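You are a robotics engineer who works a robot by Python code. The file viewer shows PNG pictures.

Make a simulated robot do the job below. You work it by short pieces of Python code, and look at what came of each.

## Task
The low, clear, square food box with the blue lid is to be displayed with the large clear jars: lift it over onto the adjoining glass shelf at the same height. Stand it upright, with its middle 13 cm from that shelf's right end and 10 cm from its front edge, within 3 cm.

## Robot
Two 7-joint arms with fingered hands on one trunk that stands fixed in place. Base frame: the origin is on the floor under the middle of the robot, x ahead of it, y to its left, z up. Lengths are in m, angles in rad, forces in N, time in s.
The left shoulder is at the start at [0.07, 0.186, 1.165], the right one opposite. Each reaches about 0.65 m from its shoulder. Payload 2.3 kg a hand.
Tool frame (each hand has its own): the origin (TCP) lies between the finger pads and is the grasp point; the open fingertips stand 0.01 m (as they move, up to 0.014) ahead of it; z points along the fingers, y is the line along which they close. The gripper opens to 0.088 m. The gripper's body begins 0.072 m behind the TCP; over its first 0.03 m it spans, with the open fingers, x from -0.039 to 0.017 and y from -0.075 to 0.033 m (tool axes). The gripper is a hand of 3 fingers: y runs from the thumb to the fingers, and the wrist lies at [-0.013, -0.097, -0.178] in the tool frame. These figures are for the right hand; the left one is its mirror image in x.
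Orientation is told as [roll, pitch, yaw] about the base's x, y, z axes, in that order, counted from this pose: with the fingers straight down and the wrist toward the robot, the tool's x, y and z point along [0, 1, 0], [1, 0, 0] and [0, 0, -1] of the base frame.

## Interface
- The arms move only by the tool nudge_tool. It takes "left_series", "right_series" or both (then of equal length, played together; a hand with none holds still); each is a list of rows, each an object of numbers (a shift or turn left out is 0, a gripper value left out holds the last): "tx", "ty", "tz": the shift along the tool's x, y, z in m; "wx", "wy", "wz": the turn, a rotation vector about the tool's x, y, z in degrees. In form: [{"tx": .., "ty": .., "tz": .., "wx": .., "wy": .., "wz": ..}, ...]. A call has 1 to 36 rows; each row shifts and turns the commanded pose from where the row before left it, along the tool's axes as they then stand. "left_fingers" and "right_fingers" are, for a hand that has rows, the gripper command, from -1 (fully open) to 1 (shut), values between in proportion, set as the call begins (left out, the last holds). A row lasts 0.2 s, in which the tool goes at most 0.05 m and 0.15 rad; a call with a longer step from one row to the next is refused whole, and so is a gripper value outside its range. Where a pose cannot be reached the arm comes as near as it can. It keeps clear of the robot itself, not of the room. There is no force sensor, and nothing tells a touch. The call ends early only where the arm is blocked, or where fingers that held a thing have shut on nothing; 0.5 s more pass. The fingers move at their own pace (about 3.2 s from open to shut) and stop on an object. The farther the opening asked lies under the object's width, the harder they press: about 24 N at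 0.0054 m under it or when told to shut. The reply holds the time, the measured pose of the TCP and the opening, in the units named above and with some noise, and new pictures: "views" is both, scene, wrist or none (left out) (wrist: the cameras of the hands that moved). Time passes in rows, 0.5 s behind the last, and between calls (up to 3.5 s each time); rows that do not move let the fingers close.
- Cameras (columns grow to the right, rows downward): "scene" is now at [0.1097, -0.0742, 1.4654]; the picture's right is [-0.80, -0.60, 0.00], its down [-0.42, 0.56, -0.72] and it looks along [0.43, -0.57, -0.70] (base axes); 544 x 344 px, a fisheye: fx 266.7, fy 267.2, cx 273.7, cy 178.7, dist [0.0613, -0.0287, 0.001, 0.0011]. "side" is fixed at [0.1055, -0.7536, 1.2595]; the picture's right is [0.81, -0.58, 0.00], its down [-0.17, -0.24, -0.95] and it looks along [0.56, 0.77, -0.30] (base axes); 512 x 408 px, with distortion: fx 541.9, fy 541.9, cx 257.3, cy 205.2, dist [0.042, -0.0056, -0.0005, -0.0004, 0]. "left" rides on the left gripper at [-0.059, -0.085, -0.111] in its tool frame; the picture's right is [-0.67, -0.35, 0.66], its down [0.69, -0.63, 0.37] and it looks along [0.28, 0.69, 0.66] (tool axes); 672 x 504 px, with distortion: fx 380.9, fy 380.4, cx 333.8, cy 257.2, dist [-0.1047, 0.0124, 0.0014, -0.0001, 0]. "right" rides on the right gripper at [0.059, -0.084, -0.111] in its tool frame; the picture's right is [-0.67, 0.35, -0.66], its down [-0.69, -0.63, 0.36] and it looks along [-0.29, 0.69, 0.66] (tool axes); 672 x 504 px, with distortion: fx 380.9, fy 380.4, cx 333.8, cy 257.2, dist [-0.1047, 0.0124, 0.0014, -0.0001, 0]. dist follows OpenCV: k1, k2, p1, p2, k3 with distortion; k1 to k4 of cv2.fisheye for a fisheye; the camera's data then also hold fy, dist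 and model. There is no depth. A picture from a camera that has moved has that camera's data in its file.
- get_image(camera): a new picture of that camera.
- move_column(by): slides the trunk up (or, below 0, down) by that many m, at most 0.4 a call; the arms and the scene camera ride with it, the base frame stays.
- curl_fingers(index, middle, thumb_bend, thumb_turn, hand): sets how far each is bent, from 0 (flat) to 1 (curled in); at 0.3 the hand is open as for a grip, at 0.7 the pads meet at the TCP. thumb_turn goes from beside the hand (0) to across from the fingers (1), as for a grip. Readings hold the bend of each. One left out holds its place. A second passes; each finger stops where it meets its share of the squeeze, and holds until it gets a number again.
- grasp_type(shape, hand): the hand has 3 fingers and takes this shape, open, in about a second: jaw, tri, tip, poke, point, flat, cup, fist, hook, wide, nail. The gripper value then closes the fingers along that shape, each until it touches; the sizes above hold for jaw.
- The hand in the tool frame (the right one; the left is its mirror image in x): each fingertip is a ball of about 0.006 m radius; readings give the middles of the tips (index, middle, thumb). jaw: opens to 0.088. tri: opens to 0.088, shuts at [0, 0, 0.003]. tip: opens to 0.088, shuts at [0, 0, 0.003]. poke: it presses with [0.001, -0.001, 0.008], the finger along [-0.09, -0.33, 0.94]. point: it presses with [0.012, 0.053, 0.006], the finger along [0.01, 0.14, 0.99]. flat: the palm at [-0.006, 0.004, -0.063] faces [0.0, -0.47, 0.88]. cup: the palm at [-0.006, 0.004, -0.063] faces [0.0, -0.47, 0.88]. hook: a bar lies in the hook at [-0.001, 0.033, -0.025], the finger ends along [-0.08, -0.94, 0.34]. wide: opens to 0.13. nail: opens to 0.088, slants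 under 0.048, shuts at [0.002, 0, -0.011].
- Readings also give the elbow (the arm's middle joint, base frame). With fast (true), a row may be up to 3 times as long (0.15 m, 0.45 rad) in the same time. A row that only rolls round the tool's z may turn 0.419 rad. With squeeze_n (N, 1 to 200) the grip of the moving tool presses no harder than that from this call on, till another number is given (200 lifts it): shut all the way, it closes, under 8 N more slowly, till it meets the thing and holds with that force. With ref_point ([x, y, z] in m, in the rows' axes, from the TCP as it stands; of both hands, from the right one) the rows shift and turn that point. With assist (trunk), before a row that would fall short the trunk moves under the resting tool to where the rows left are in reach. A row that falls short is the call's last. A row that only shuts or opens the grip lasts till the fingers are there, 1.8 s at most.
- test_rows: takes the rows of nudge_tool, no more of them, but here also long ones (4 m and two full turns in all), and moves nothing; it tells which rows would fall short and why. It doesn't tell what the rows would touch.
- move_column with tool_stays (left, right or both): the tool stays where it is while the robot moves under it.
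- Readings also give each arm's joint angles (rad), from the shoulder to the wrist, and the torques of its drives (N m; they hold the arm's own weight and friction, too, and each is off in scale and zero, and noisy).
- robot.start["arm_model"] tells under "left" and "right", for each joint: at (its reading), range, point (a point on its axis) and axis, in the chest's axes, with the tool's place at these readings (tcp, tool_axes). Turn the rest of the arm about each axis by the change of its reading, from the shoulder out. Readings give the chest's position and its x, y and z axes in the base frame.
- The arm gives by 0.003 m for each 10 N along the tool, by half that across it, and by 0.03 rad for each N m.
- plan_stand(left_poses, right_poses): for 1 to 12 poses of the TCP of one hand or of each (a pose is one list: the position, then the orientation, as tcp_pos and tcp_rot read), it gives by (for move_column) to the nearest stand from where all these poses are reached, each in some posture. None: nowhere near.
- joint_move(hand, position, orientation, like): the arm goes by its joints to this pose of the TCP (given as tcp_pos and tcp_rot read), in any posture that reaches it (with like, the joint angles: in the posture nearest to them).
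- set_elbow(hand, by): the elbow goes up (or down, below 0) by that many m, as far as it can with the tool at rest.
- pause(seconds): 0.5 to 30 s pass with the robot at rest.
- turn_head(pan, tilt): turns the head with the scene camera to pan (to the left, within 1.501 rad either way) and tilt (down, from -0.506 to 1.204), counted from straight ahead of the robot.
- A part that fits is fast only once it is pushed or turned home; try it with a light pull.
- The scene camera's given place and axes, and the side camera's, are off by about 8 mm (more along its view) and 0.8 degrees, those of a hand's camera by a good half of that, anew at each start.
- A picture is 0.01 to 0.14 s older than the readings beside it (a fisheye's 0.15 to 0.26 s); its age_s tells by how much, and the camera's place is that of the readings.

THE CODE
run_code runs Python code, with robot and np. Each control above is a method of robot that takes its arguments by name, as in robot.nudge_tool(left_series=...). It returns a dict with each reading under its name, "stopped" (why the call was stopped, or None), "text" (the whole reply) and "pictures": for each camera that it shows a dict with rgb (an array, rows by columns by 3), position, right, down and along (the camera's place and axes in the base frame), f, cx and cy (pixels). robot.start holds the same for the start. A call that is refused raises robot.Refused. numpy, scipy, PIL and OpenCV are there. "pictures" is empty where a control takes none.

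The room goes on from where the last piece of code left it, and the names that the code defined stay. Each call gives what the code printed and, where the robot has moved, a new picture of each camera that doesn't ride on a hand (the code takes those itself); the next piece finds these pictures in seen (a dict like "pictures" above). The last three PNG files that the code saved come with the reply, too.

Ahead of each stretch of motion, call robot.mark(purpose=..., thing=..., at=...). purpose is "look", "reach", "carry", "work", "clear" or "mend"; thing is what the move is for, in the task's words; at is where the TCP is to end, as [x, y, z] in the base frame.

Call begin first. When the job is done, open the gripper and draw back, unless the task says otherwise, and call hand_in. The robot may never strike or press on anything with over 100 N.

Request:
begin()

```text
The code runs in /workdir/runs/start0.
time: 0.0
left_tcp_pos: [0.4593, -0.0113, 1.1157]
left_tcp_rot: [0.002, 0.003, -0.001]
left_opening: 0.0877
left_shape: jaw
left_bend: [0.3, 0.3, 0.3, 0.97]
left_fingertips: [[-0.005, 0.049, 0.002], [0.009, 0.0507, 0.0021], [0.0001, -0.0499, 0.0011]]
left_joint angles: [2.379, 0.047, 1.031, 1.421, 1.836, 1.08, -1.878]
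left_joint torques: [4.96, 1.81, 1.36, -1.84, -0.24, -0.13, 0.02]
left_elbow: [0.2374, 0.1747, 1.3214]
right_tcp_pos: [0.3028, -0.3394, 1.1234]
right_tcp_rot: [0.002, 0.0, 0.001]
right_opening: 0.0877
right_shape: jaw
right_bend: [0.3, 0.3, 0.3, 0.97]
right_fingertips: [[0.0048, 0.049, 0.0025], [-0.0091, 0.0506, 0.0022], [0.0001, -0.05, 0.0009]]
right_joint angles: [2.744, -0.241, -1.246, 2.145, -1.927, 1.159, 1.398]
right_joint torques: [3.14, -1.35, -1.14, -2.06, 0.33, 0.13, 0.04]
right_elbow: [0.1658, -0.154, 1.3691]
trunk travel left (down, up): [-0.723, 0.117]
chest position: [0.0065, -0.0014, 1.1648]
chest axes: [[1.0, -0.0002, -0.0041], [0.0002, 1.0, 0.0016], [0.0041, -0.0016, 1.0]]
head pan, tilt: [-0.929, 0.768]
at 0 s; pictures: scene, side
```

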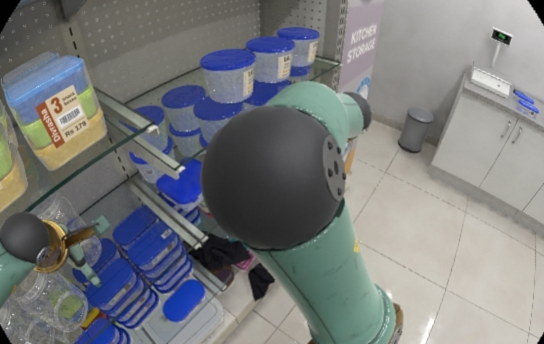

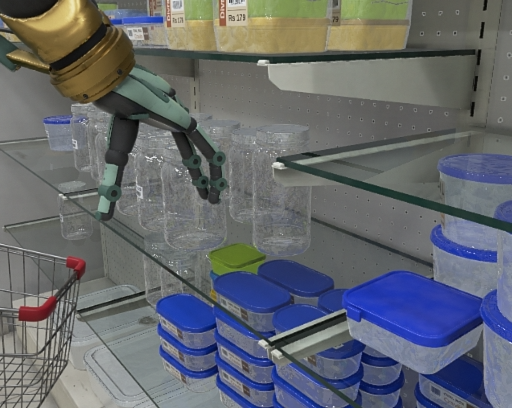

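```python
from PIL import Image
import cv2, json
print(robot.start.keys())
print(robot.start['arm_model'])
P={}
for c in ['scene','side','left','right']:
    r=robot.get_image(camera=c)
    p=r['pictures'][c]; P[c]=p
    print(c,{k:v for k,v in p.items() if k!='rgb'})
def save(p,name,s=2,crop=None):
    im=Image.fromarray(np.asarray(p['rgb']).astype(np.uint8))
    if crop: im=im.crop(crop)
    im=im.resize((int(im.width*s),int(im.height*s)),Image.LANCZOS); im.save(name)
save(P['side'],'side.png',2.5);save(P['left'],'left.png',1.5);save(P['right'],'right.png',1.5)
```

```text
dict_keys(['stopped', 'text', 'time', 'left_tcp_pos', 'left_tcp_rot', 'left_opening', 'left_shape', 'left_bend', 'left_fingertips', 'left_joint angles', 'left_joint torques', 'left_elbow', 'right_tcp_pos', 'right_tcp_rot', 'right_opening', 'right_shape', 'right_bend', 'right_fingertips', 'right_joint angles', 'right_joint torques', 'right_elbow', 'trunk travel left (down, up)', 'chest position', 'chest axes', 'head pan, tilt', 'pictures', 'arm_model'])
{'left': {'at': [2.37819, 0.04643, 1.03219, 1.4207, 1.83556, 1.08001, -1.87745], 'range': [[-1.15192, 2.96706], [-0.40143, 2.56563], [-2.56563, 2.56563], [0.03491, 2.51327], [-2.86234, 2.86234], [-2.00713, 2.00713], [-3.00197, 3.00197]], 'point': [[0.0652, 0.1341, -0.0002], [0.0652, 0.1878, -0.0003], [0.1124, 0.1911, 0.0494], [0.2317, 0.179, 0.158], [0.2797, 0.1261, 0.1614], [0.3512, 0.0053, 0.1311], [0.3846, 0.0052, 0.0874]], 'axis': [[0.0, -1.0, 0.0016], [-0.7253, 0.0011, 0.6884], [-0.6877, -0.0476, -0.7245], [0.6063, 0.5113, -0.6091], [-0.4978, 0.8413, 0.2108], [0.7573, 0.3031, 0.5785], [-0.6075, 0.0018, 0.7943]], 'slides': [False, False, False, False, False, False, False], 'tcp': [0.4493, -0.0078, -0.046], 'tool_axes': [[0.0, 1.0, -0.0023], [1.0,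 0.0, 0.0072], [0.0072, -0.0023, -1.0]]}, 'right': {'at': [2.74331, -0.2412, -1.24582, 2.14414, -1.92632, 1.1582, 1.39766], 'range': [[-1.15192, 2.96706], [-0.40143, 2.56563], [-2.56563, 2.56563], [0.03491, 2.51327], [-2.86234, 2.86234], [-2.00713, 2.00713], [-3.00197, 3.00197]], 'point': [[0.0652, -0.1303, 0.0002], [0.0652, -0.1841, 0.0003], [0.0908, -0.1676, 0.0618], [0.1593, -0.1503, 0.2074], [0.1793, -0.2181, 0.1979], [0.1963, -0.3479, 0.1387], [0.2297, -0.348, 0.095]], 'axis': [[0.0, -1.0, 0.0016], [0.9233, -0.0006, -0.3841], [0.373, 0.2403, 0.8962], [0.8457, 0.3093, -0.4349], [0.1184, -0.9033, -0.4123], [0.7822, -0.1709, 0.5991], [0.6078, -0.0018, -0.7941]], 'slides': [False, False, False, False, False, False, False], 'tcp': [0.2945, -0.3356, -0.0384], 'tool_axes': [[0.0, 1.0, -0.0023], [1.0, 0.0, 0.0075], [0.0075, -0.0023, -1.0]]}}
scene {'position': array([ 0.1097, -0.0742,  1.4654]), 'right': array([-0.8008, -0.5989,  0.0023]), 'down': array([-0.4192,  0.5576, -0.7165]), 'along': array([ 0.4278, -0.5747, -0.6976]), 'f': 266.7, 'cx': 273.7, 'cy': 178.7, 'fy': 267.2, 'dist': array([ 0.0613, -0.0287,  0.001 ,  0.0011]), 'model': 'fisheye', 'age_s': 0.213}
side {'position': array([ 0.1055, -0.7536,  1.2595]), 'right': array([ 0.8117, -0.5841,  0.    ]), 'down': array([-0.1742, -0.242 , -0.9545]), 'along': array([ 0.5576,  0.7747, -0.2982]), 'f': 541.9, 'cx': 257.3, 'cy': 205.2, 'fy': 541.9, 'dist': array([ 0.042 , -0.0056, -0.0005, -0.0004,  0.    ]), 'model': 'radial', 'age_s': 0.024}
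left {'position': array([ 0.3756, -0.0691,  1.2269]), 'right': array([-0.3494, -0.6689, -0.6561]), 'down': array([-0.6302,  0.6859, -0.3637]), 'along': array([ 0.6933,  0.2865, -0.6612]), 'f': 380.9, 'cx': 333.8, 'cy': 257.2, 'fy': 380.4, 'dist': array([-1.047e-01,  1.240e-02,  1.400e-03, -1.000e-04,  0.000e+00]), 'model': 'radial', 'age_s': 0.029}
right {'position': array([ 0.2183, -0.2813,  1.2331]), 'right': array([ 0.3489, -0.6714,  0.6539]), 'down': array([-0.6305, -0.6843, -0.3663]), 'along': array([ 0.6934, -0.2845, -0.662 ]), 'f': 380.9, 'cx': 333.8, 'cy': 257.2, 'fy': 380.4, 'dist': array([-1.047e-01,  1.240e-02,  1.400e-03, -1.000e-04,  0.000e+00]), 'model': 'radial', 'age_s': 0.037}
at 0 s; pictures: side.png, left.png, right.png
```

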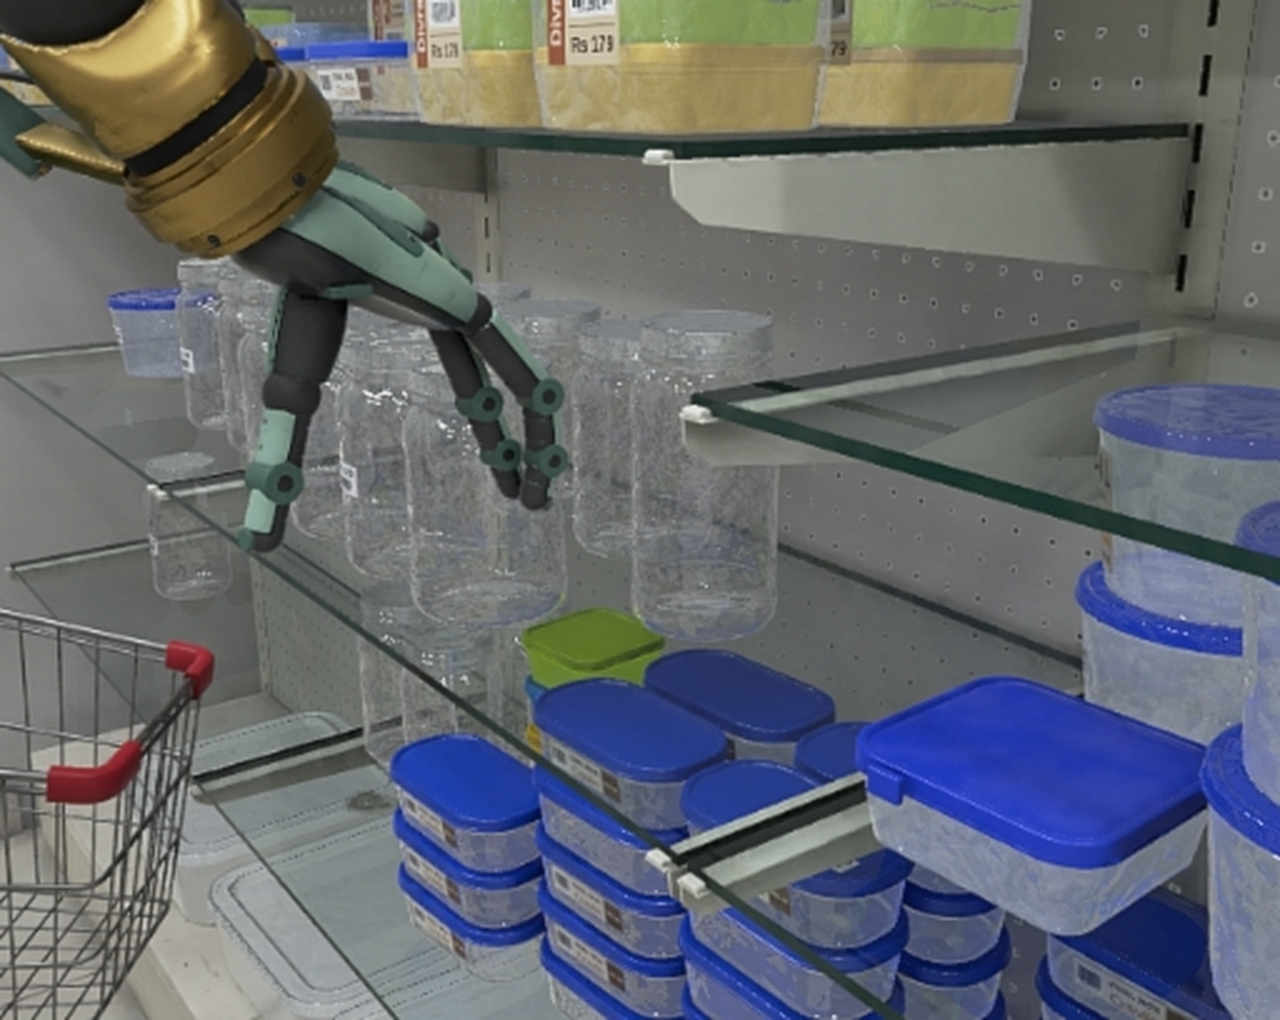

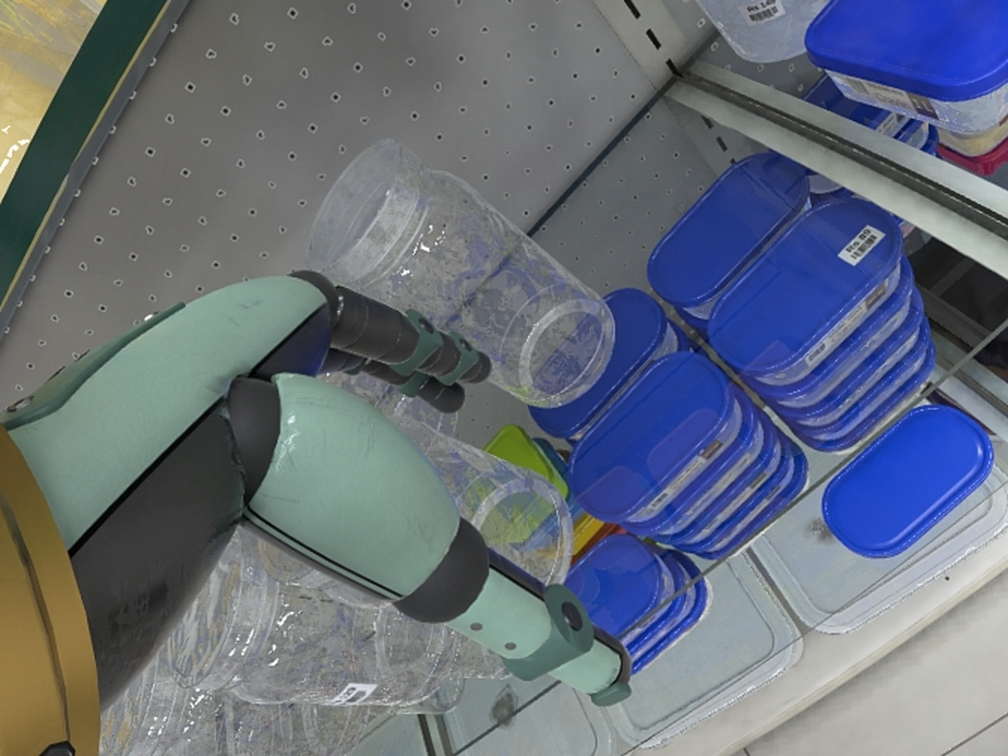

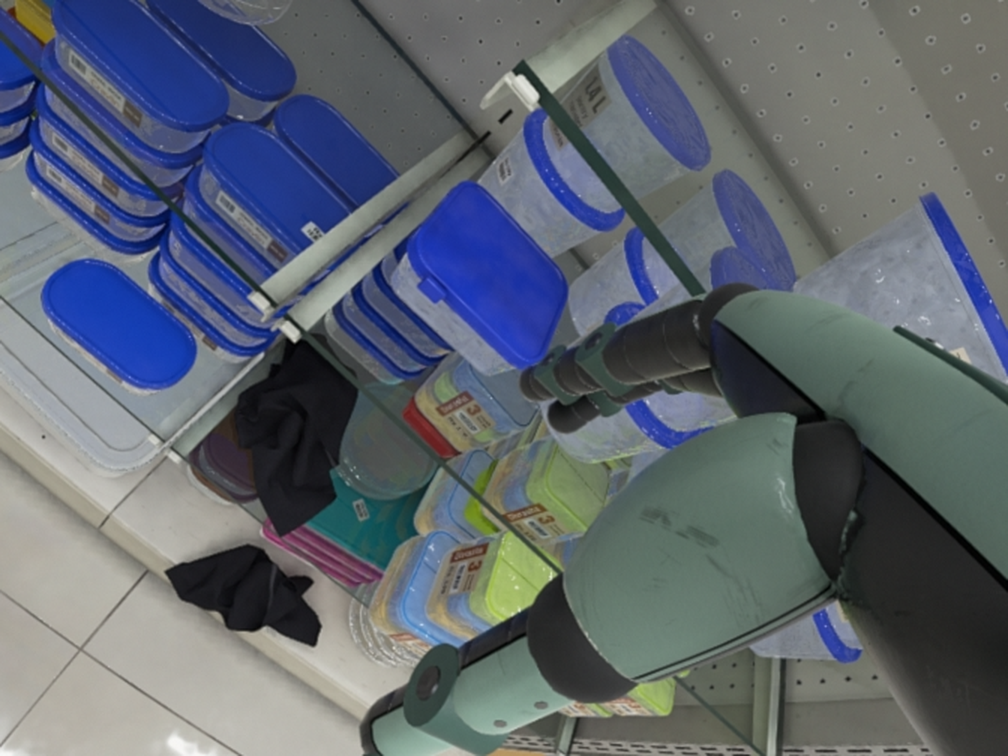

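```python
def Kd(p):
    return np.array([[p['f'],0,p['cx']],[0,p.get('fy',p['f']),p['cy']],[0,0,1.]]), np.array(p['dist'],float)
def Rc(p): return np.stack([p['right'],p['down'],p['along']],1)
def ray(p,u,v):
    K,d=Kd(p); pt=np.array([[[u,v]]],float)
    if p['model']=='fisheye': n=cv2.fisheye.undistortPoints(pt,K,d.reshape(4,1))[0,0]
    else: n=cv2.undistortPointsIter(pt,K,d,None,None,(3,100,1e-10))[0,0]
    w=Rc(p)@np.array([n[0],n[1],1]); return np.array(p['position']),w/np.linalg.norm(w)
def proj(p,X):
    X=np.atleast_2d(np.array(X,float)); K,d=Kd(p); c=(X-p['position'])@np.linalg.inv(Rc(p)).T
    if p['model']=='fisheye': uv,_=cv2.fisheye.projectPoints(c.reshape(-1,1,3),np.zeros(3),np.zeros(3),K,d.reshape(4,1))
    else: uv,_=cv2.projectPoints(c.reshape(-1,1,3),np.zeros(3),np.zeros(3),K,d)
    return uv.reshape(-1,2)
def tri(obs):
    A=np.zeros((3,3));b=np.zeros(3)
    for p,u,v in obs:
        o,d=ray(p,u,v);M=np.eye(3)-np.outer(d,d);A+=M;b+=M@o
    X=np.linalg.solve(A,b)
    return X.round(4),[ (proj(p,X)[0]-[u,v]).round(1) for p,u,v in obs]
def onz(p,u,v,z):
    o,d=ray(p,u,v);return (o+d*(z-o[2])/d[2]).round(4)
from PIL import ImageDraw
def zoom(p,name,crop,s,pts=None,step=20,lines=None):
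    im=Image.fromarray(np.asarray(p['rgb']).astype(np.uint8)).crop(crop)
    im=im.resize((int(im.width*s),int(im.height*s)),Image.BICUBIC)
    d=ImageDraw.Draw(im)
    f=lambda u,v:((u-crop[0]+.5)*s,(v-crop[1]+.5)*s)
    for u in range((crop[0]//step+1)*step,crop[2],step):
        x=f(u,0)[0]; d.line([x,0,x,8],fill='red'); d.text((x+2,8),str(u),fill='red')
    for v in range((crop[1]//step+1)*step,crop[3],step):
        y=f(0,v)[1]; d.line([0,y,8,y],fill='red'); d.text((10,y-5),str(v),fill='red')
    if pts is not None:
        for uv in proj(p,pts):
            x,y=f(*uv); d.ellipse([x-3,y-3,x+3,y+3],outline='red')
    if lines is not None:
        for L in lines:
            d.line([f(*uv) for uv in proj(p,L)],fill=(255,60,0))
    im.save(name)
zoom(P['scene'],'scene.png',(0,0,330,344),3.5)
zoom(P['side'],'side.png',(240,230,512,408),5)
zoom(P['right'],'right.png',(150,20,450,290),4.5)
```

```text
at 0 s; pictures: scene.png, side.png, right.png
```

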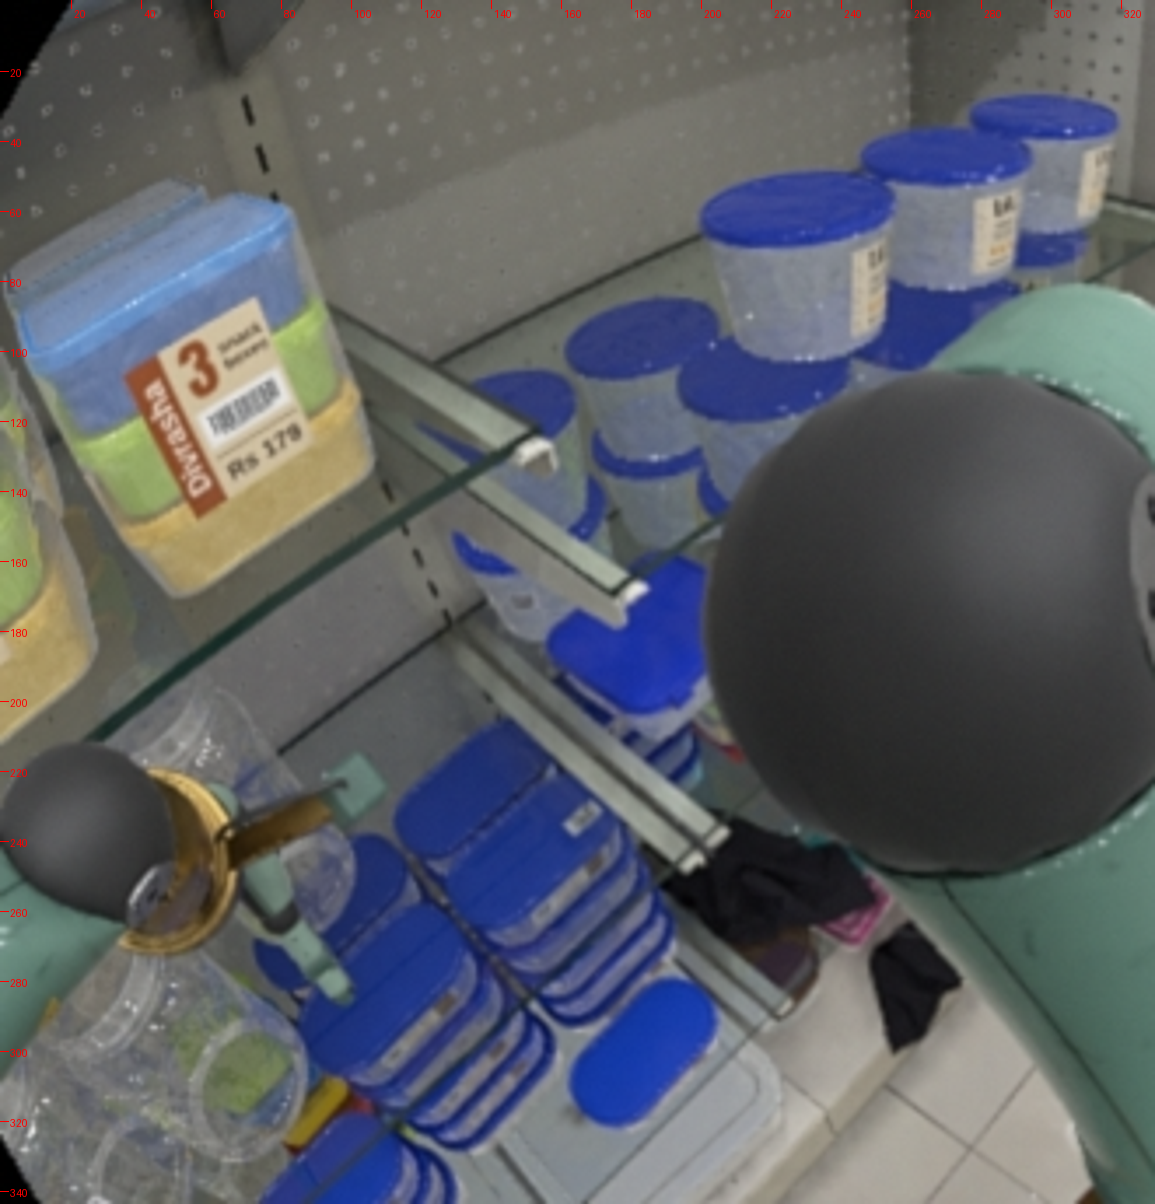

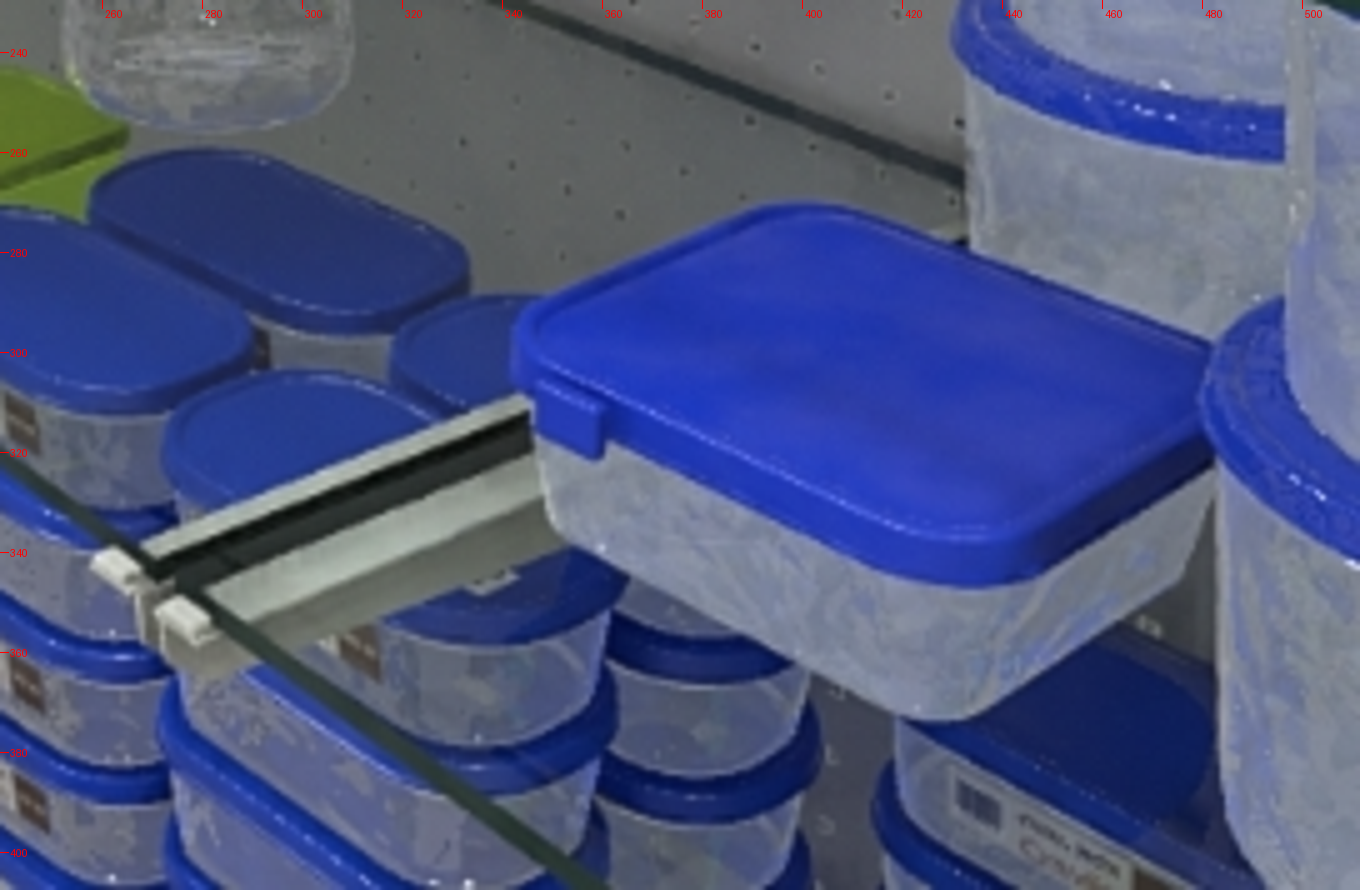

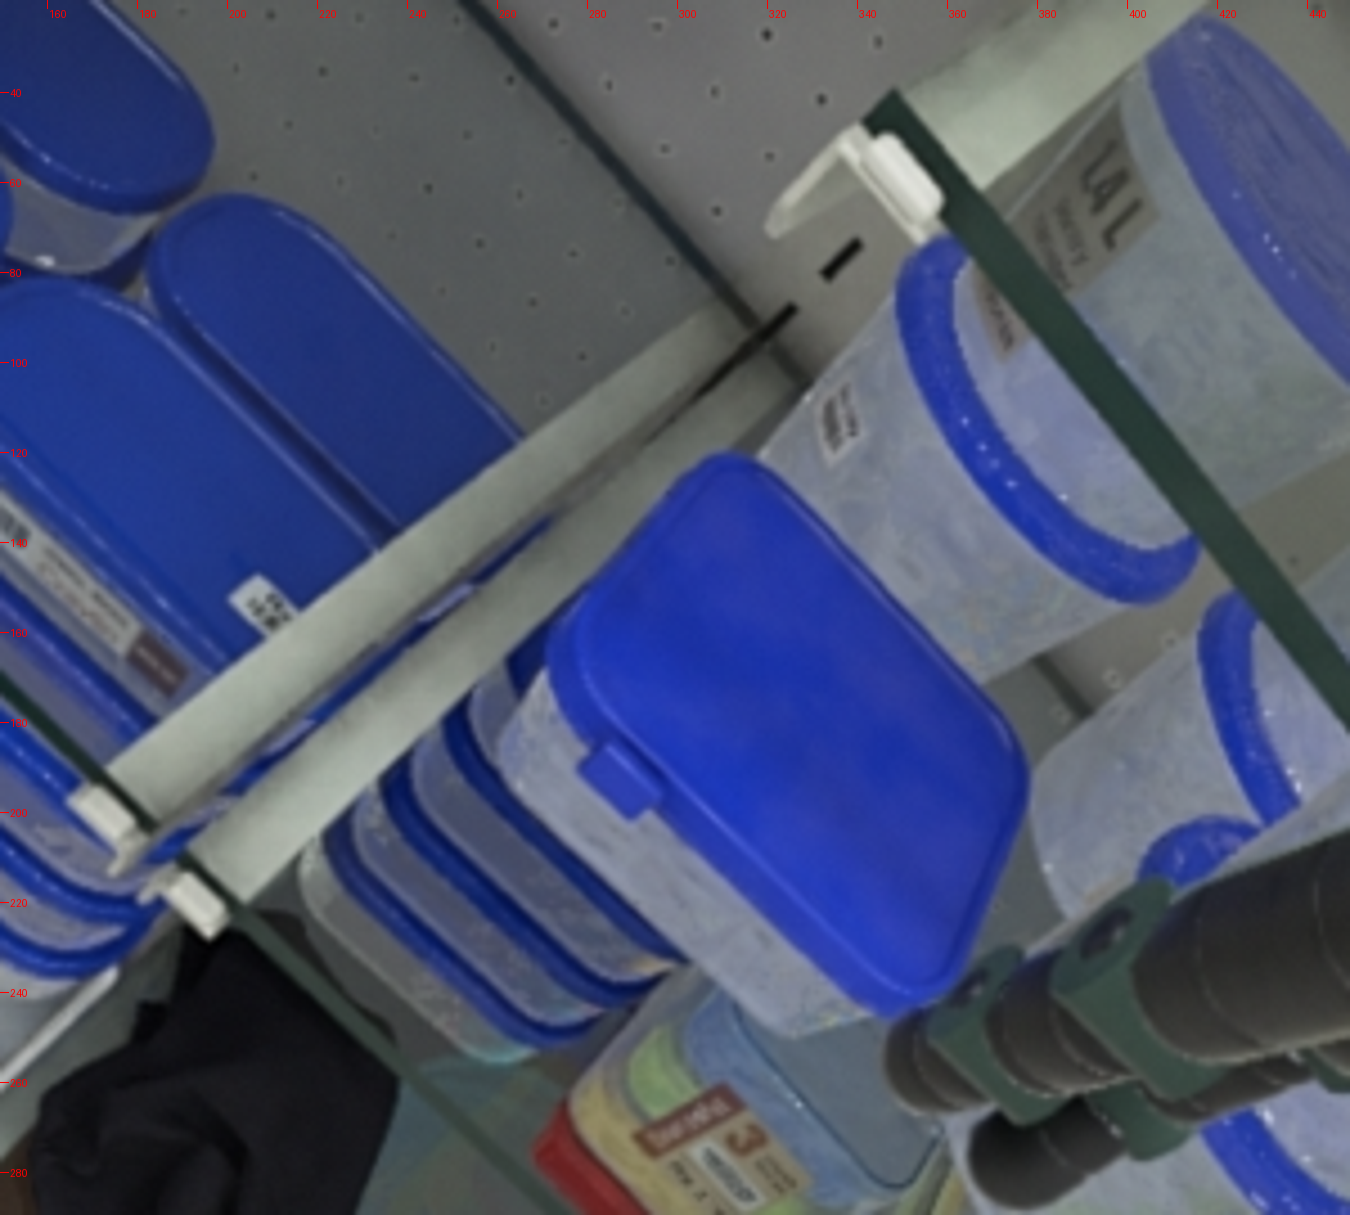

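```python
S,D,L,R=P['scene'],P['side'],P['left'],P['right']
def z2(crop,s,x,y): return (crop[0]+x/s-.5,crop[1]+y/s-.5)
sc=lambda x,y:(S,*z2((0,0),3.5,x,y))
sd=lambda x,y:(D,*z2((240,230),5,x,y))
rt=lambda x,y:(R,*z2((150,20),4.5,x,y))
sd2=lambda x,y:(D,*z2((0,0),2.5,x,y))
feat={
'clipL':[sc(692,862),sd(116,567),rt(103,812)],
'clipR':[sc(718,836),sd(184,617),rt(195,902)],
'tab':[sc(680,692),sd(570,420),rt(620,780)],
'upclip':[sc(633,594),sd2(697,413),rt(905,180)],
'upcorner':[sc(615,590),sd2(697,395),rt(893,92)],
'topclip':[sc(533,450),sd2(657,157)],
}
for k,v in feat.items(): print(k,tri(v), tri(v[1:])[0] if len(v)>2 else '')
zoom(L,'left.png',(380,0,672,300),4.5)
zoom(R,'right.png',(0,0,672,504),2)
```

```text
clipL (array([ 0.4832, -0.2392,  0.8683]), [array([-0.3,  1.3]), array([-0.9, -0.7]), array([4.1, 1.3])]) [ 0.4865 -0.2348  0.8628]
clipR (array([ 0.4838, -0.269 ,  0.8679]), [array([0.1, 1.4]), array([-0.5, -0.4]), array([3.8, 0. ])]) [ 0.4852 -0.2662  0.864 ]
tab (array([ 0.5682, -0.323 ,  0.9236]), [array([0.5, 2.3]), array([ 1.2, -1.6]), array([ 3.3, -0.4])]) [ 0.5681 -0.3209  0.9199]
upclip (array([ 0.4864, -0.2682,  1.1192]), [array([0. , 0.4]), array([ 1. , -2.4]), array([-2.2,  2.6])]) [ 0.4863 -0.2678  1.1188]
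upcorner (array([ 0.4919, -0.2592,  1.1251]), [array([-0.6,  0.7]), array([ 0. , -2.2]), array([0.2, 4.3])]) [ 0.4946 -0.2567  1.1237]
topclip (array([ 0.4858, -0.2375,  1.2327]), [array([0.4, 1.7]), array([ 1.3, -2.3])])
at 0 s; pictures: left.png, right.png
```

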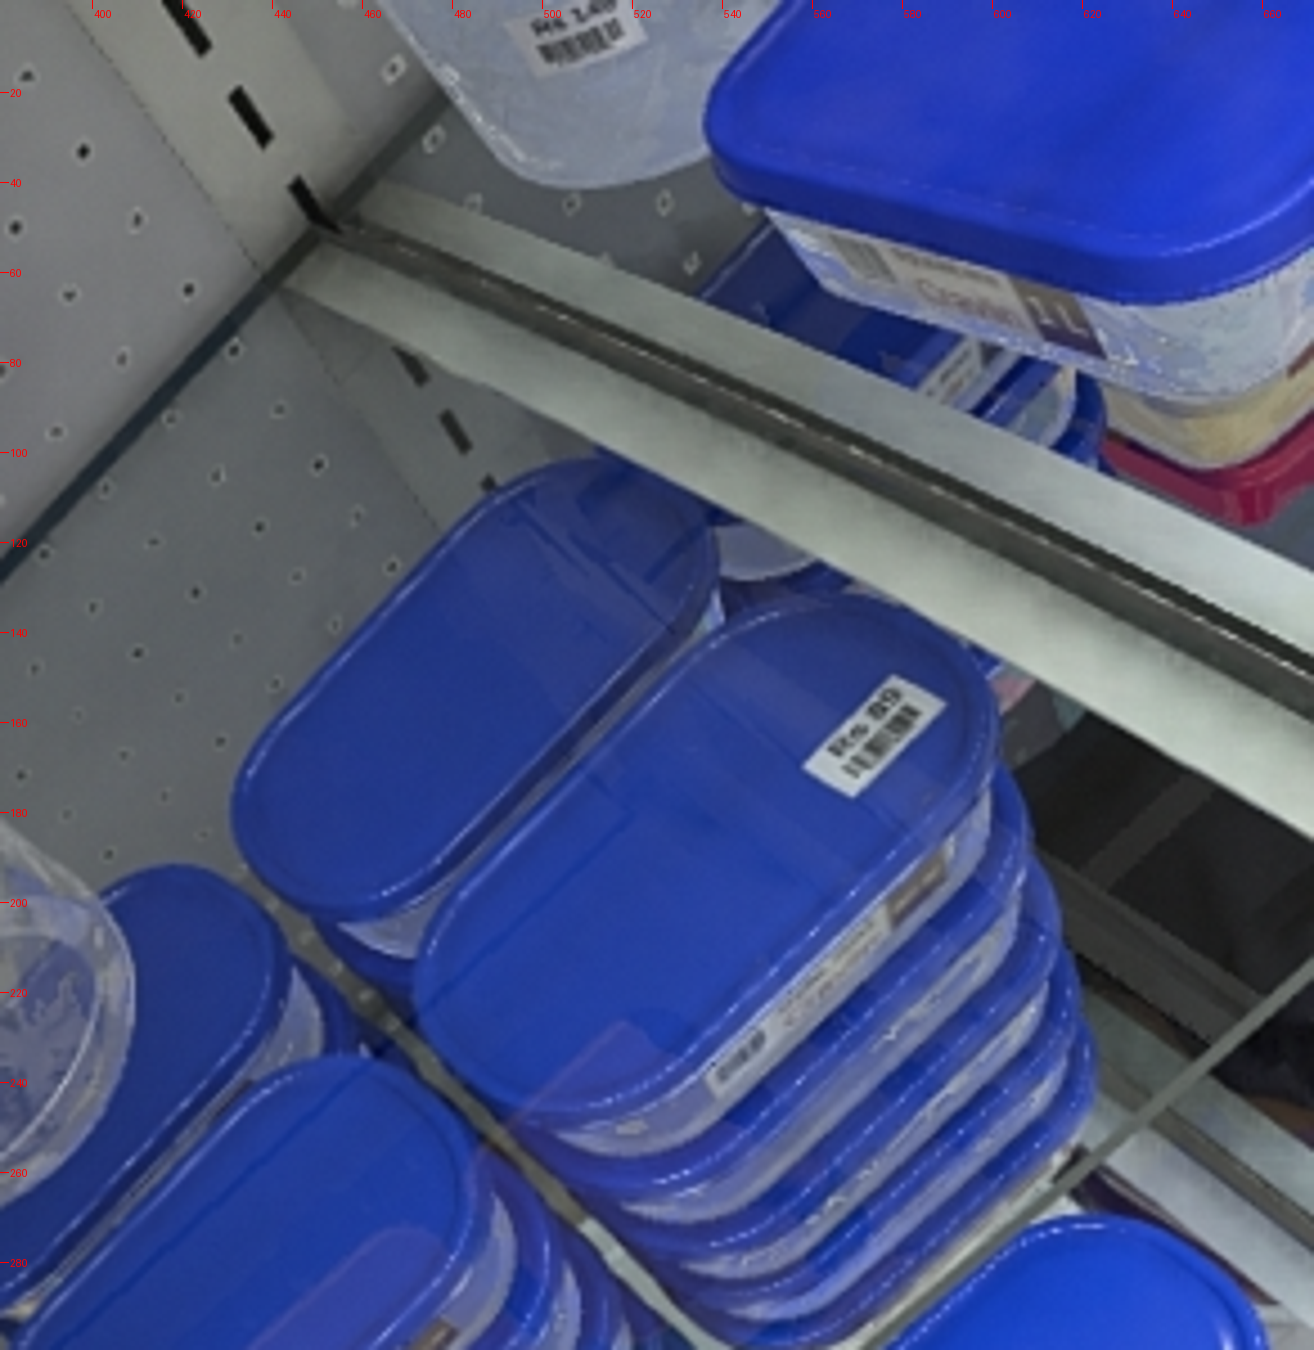

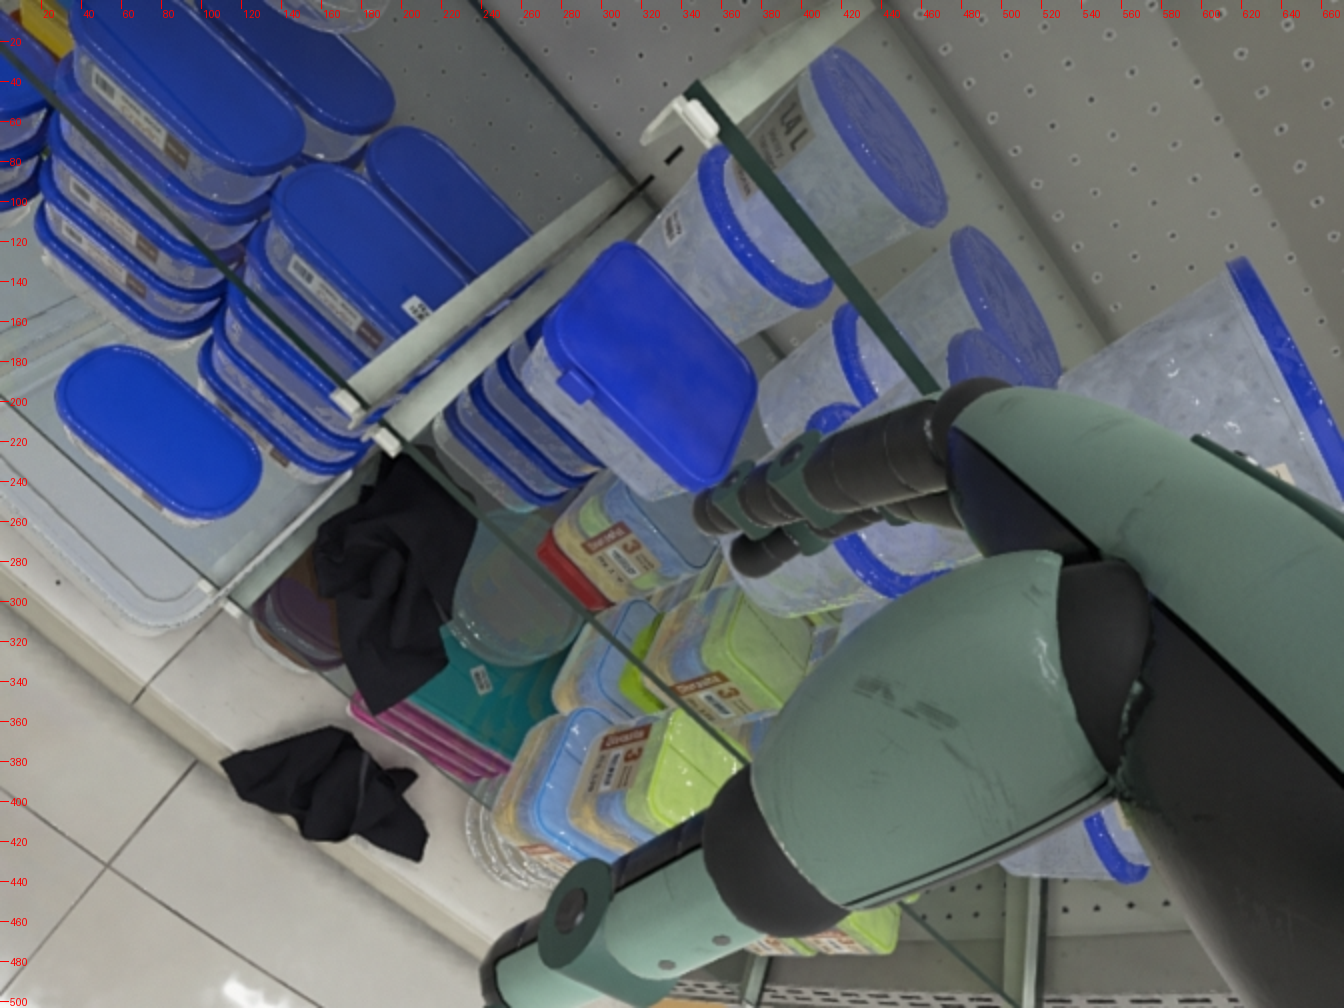

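```python
def ortho(p,z,xr=(0.42,0.9),yr=(-0.65,0.15),res=0.001):
    xs=np.arange(xr[1],xr[0],-res); ys=np.arange(yr[1],yr[0],-res)
    X,Y=np.meshgrid(xs,ys,indexing='ij'); pts=np.stack([X,Y,np.full_like(X,z)],-1).reshape(-1,3)
    uv=proj(p,pts).reshape(X.shape+(2,)).astype(np.float32)
    im=cv2.remap(np.asarray(p['rgb']).astype(np.uint8),uv[...,0],uv[...,1],cv2.INTER_CUBIC)
    im=Image.fromarray(im); d=ImageDraw.Draw(im)
    for x in np.arange(np.ceil(xr[0]*20)/20,xr[1],0.05):
        r=(xr[1]-x)/res; d.text((0,r-5),'%.2f'%x,fill='red')
        for y in np.arange(np.ceil(yr[0]*20)/20,yr[1],0.05):
            c=(yr[1]-y)/res; d.line([c-3,r,c+3,r],fill='red'); d.line([c,r-3,c,r+3],fill='red')
    for y in np.arange(np.ceil(yr[0]*20)/20,yr[1],0.05):
        d.text(((yr[1]-y)/res-12,0),'%.2f'%y,fill='red')
    return im
def grid(ims,name,nc=2):
    w,h=ims[0].size; nr=(len(ims)+nc-1)//nc
    o=Image.new('RGB',(w*nc,h*nr))
    for i,m in enumerate(ims): o.paste(m,((i%nc)*w,(i//nc)*h))
    o.save(name)
grid([ortho(p,0.932,(0.5,0.8),(-0.56,-0.24),0.0005) for p in (S,D,L,R)],'o1.png')
grid([ortho(p,0.872,(0.42,0.92),(-0.65,0.2),0.0012) for p in (S,D,L,R)],'o2.png')
```

```text
at 0 s; pictures: o1.png, o2.png
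```

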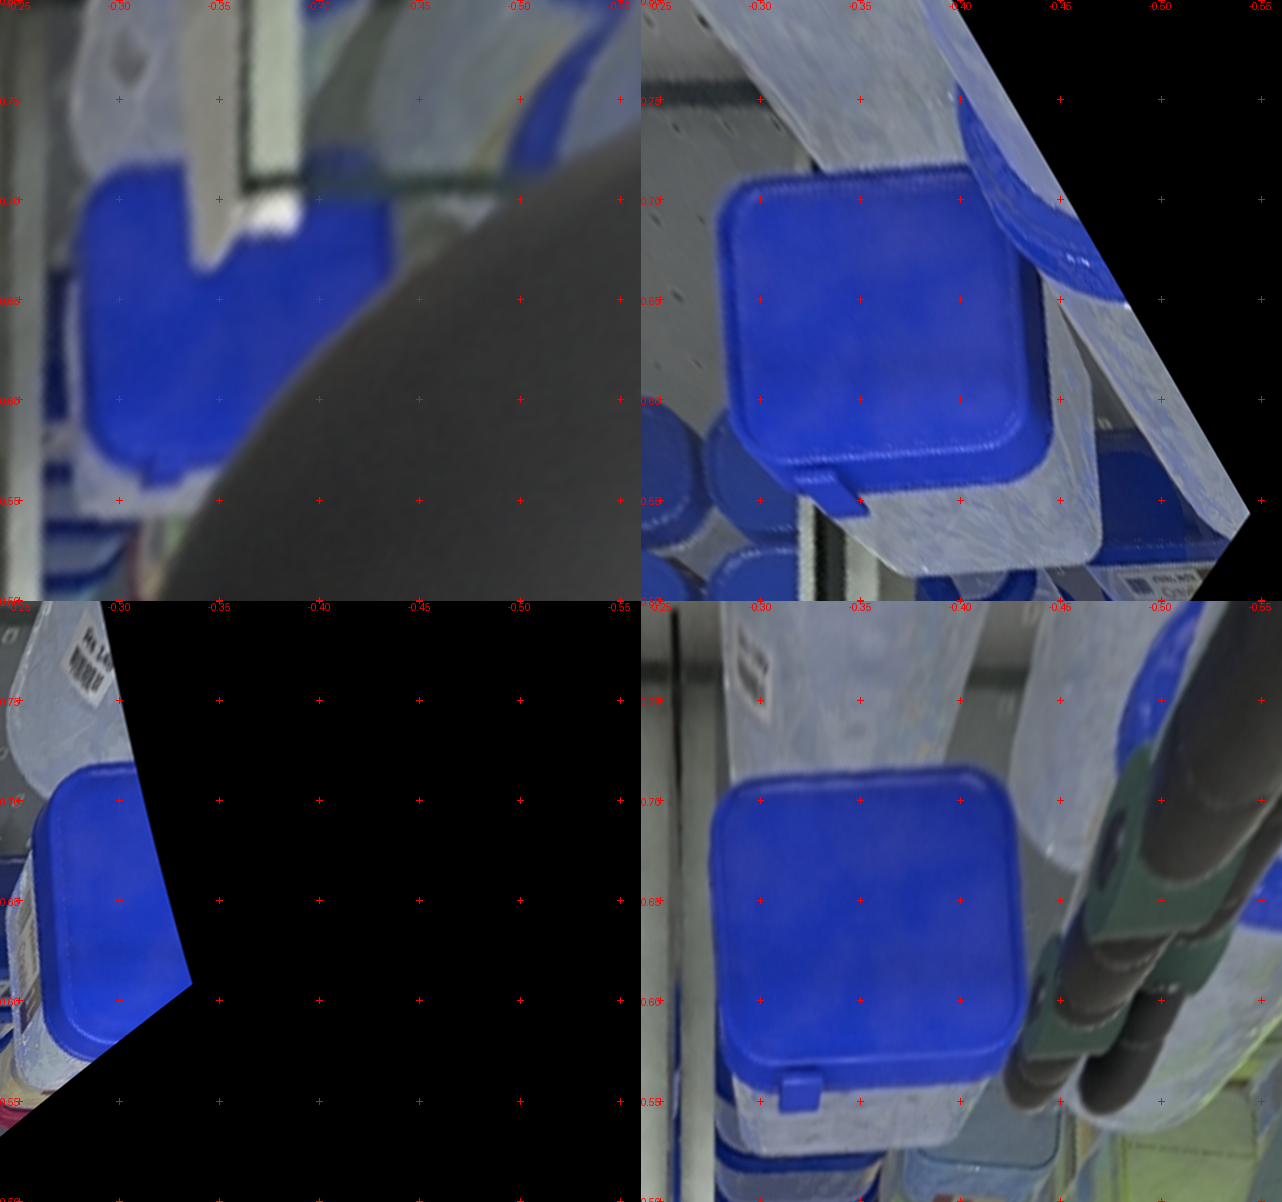

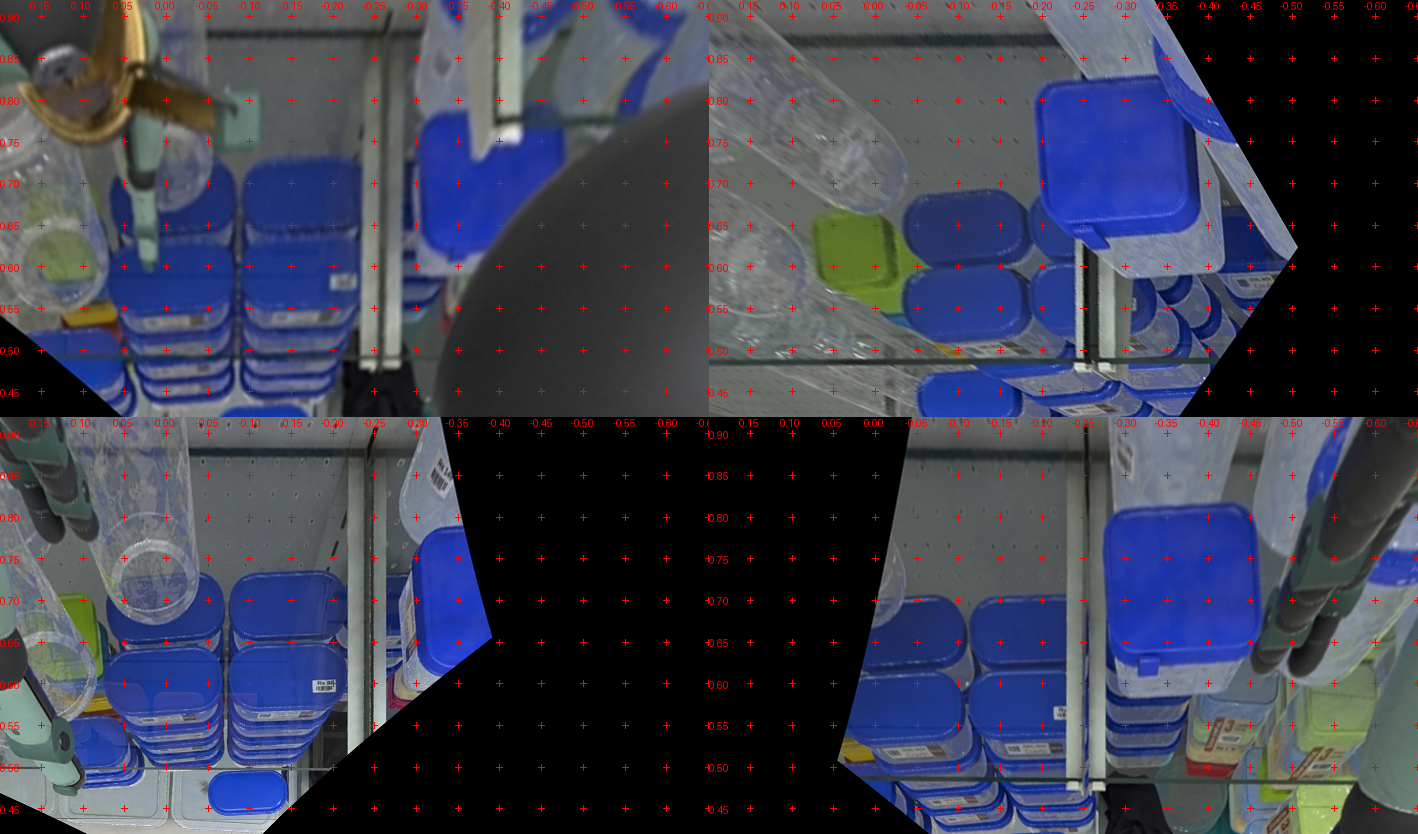

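```python
from scipy.spatial.transform import Rotation as Rot
from scipy.optimize import least_squares
R0=np.array([[0,1,0],[1,0,0],[0,0,-1.]]).T
def Rtool(rpy): return Rot.from_euler('xyz',rpy).as_matrix()@R0
def rpy_of(Rm): return Rot.from_matrix(Rm@R0.T).as_euler('xyz')
def planeview(p,o,ex,ey,ar,br,res,tick=0.02):
    a=np.arange(ar[0],ar[1],res); b=np.arange(br[0],br[1],res)
    B,A=np.meshgrid(b,a,indexing='ij'); pts=np.array(o)+A[...,None]*np.array(ex)+B[...,None]*np.array(ey)
    uv=proj(p,pts.reshape(-1,3)).reshape(A.shape+(2,)).astype(np.float32)
    im=Image.fromarray(cv2.remap(np.asarray(p['rgb']).astype(np.uint8),uv[...,0],uv[...,1],cv2.INTER_CUBIC)); d=ImageDraw.Draw(im)
    for x in np.arange(np.ceil(ar[0]/tick)*tick,ar[1],tick):
        c=(x-ar[0])/res; d.text((c-12,0),'%.2f'%x,fill='red')
        for y in np.arange(np.ceil(br[0]/tick)*tick,br[1],tick):
            r=(y-br[0])/res; d.line([c-3,r,c+3,r],fill='red'); d.line([c,r-3,c,r+3],fill='red')
    for y in np.arange(np.ceil(br[0]/tick)*tick,br[1],tick): d.text((0,(y-br[0])/res-5),'%.2f'%y,fill='red')
    return im
st=robot.start
planeview(D,st['left_tcp_pos'],[1,0,0],[0,0,-1],(-0.14,0.1),(-0.2,0.04),0.00025).save('hand.png')
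AM=st['arm_model']
def fk(hand,q,chest=None,axes=None):
    m=AM[hand]; chest=np.array(st['chest position'] if chest is None else chest); C=np.array(st['chest axes'] if axes is None else axes).T
    Rm=np.eye(3);t=np.zeros(3);pts=[]
    for i in range(7):
        p=np.array(m['point'][i]);a=np.array(m['axis'][i]);a/=np.linalg.norm(a)
        pts.append(chest+C@(Rm@p+t))
        Ri=Rot.from_rotvec(a*(q[i]-m['at'][i])).as_matrix()
        t=t+Rm@(p-Ri@p);Rm=Rm@Ri
    return chest+C@(Rm@np.array(m['tcp'])+t),C@Rm@np.array(m['tool_axes']).T,np.array(pts)
print(fk('right',st['right_joint angles']))
def Rp(th,yaw=0): return Rtool([0,-np.radians(90-th),np.radians(yaw)])
print(Rp(57).round(2))
poses=[[0.588,-0.352,0.92,0,-np.radians(33),0],[0.465,-0.352,0.92,0,-np.radians(33),0],[0.44,-0.352,0.903,0,-np.radians(85),0],[0.475,-0.352,0.903,0,-np.radians(85),0],[0.475,-0.122,0.903,0,-np.radians(85),0],[0.52,-0.122,0.94,0,-np.radians(85),0]]
print(robot.plan_stand(right_poses=poses)['text'])
```

```text
(array([ 0.3005427 , -0.33673747,  1.12459915]), array([[ 3.18017287e-04,  1.00003075e+00,  3.39034567e-03],
       [ 1.00000349e+00, -3.44868224e-04,  8.94709270e-04],
       [ 8.96617203e-04,  3.39035917e-03, -1.00003431e+00]]), array([[ 0.07167476, -0.13171336,  1.1645242 ],
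       [ 0.0716644 , -0.18551352,  1.16453812],
       [ 0.09747873, -0.16913036,  1.22598041],
       [ 0.16647666, -0.15211043,  1.37137983],
       [ 0.18638699, -0.2199033 ,  1.36164154],
       [ 0.20306637, -0.3495721 ,  1.30206271],
       [ 0.23628678, -0.34954312,  1.25822529]]))
[[ 0.    0.84  0.54]
 [ 1.    0.    0.  ]
 [ 0.    0.54 -0.84]]
by: -0.2
at 0 s; pictures: scene, side, hand.png
```

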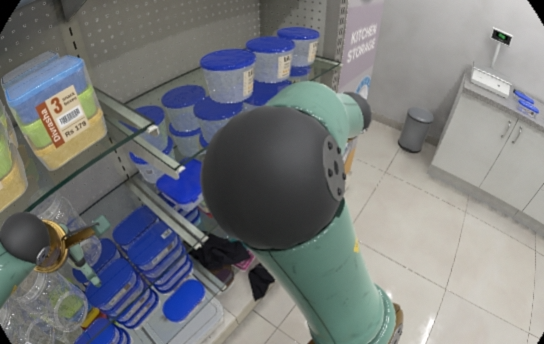

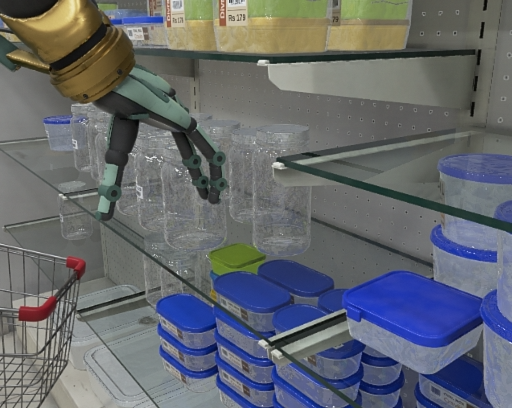

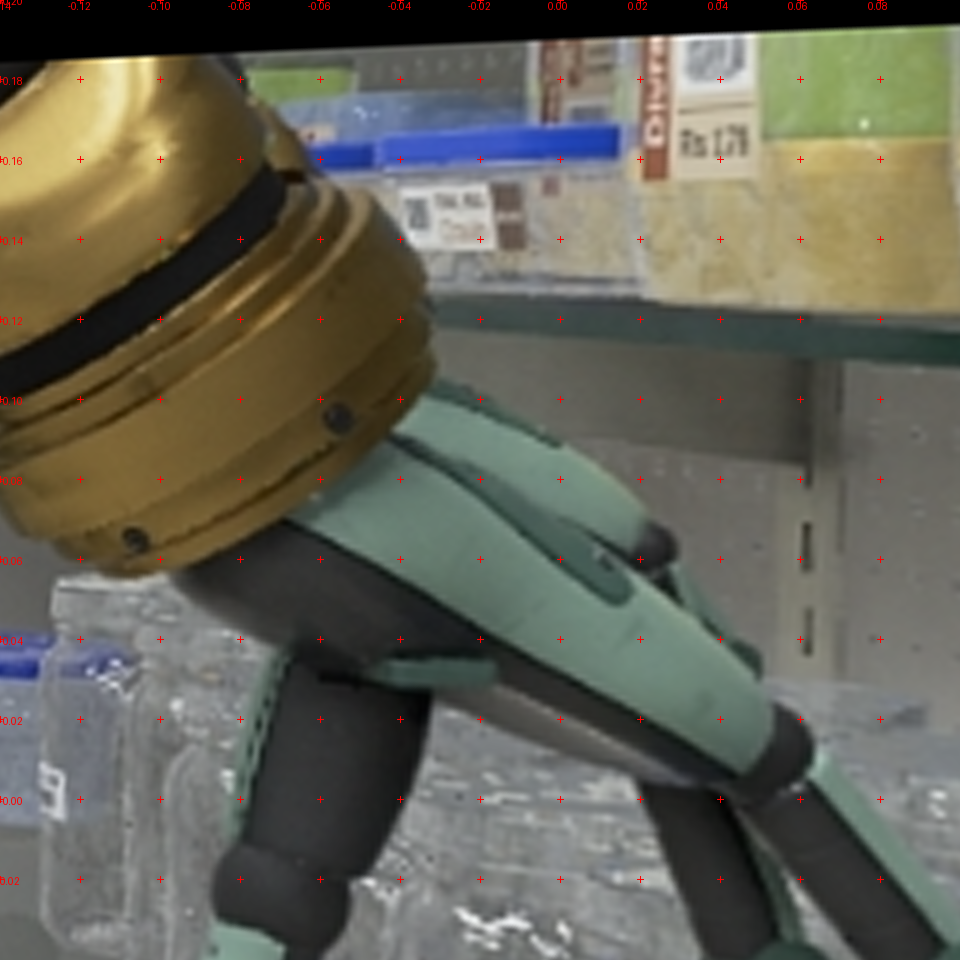

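```python
planeview(D,st['right_tcp_pos'],[1,0,0],[0,0,-1],(-0.14,0.1),(-0.2,0.04),0.00025).save('hand.png')
def tips(r,h): return np.array(r[h+'_tcp_pos'])+np.array(r[h+'_fingertips'])@Rtool(r[h+'_tcp_rot']).T
zoom(D,'side.png',(60,100,300,260),5,pts=tips(st,'right'))
zoom(R,'right.png',(200,200,460,504),4,pts=tips(st,'right'))
print(proj(D,tips(st,'left')))
```

```text
[[190.18331333 134.5147475 ]
 [186.78025314 133.18465784]
 [128.18822258 139.98456537]]
at 0 s; pictures: hand.png, side.png, right.png
```

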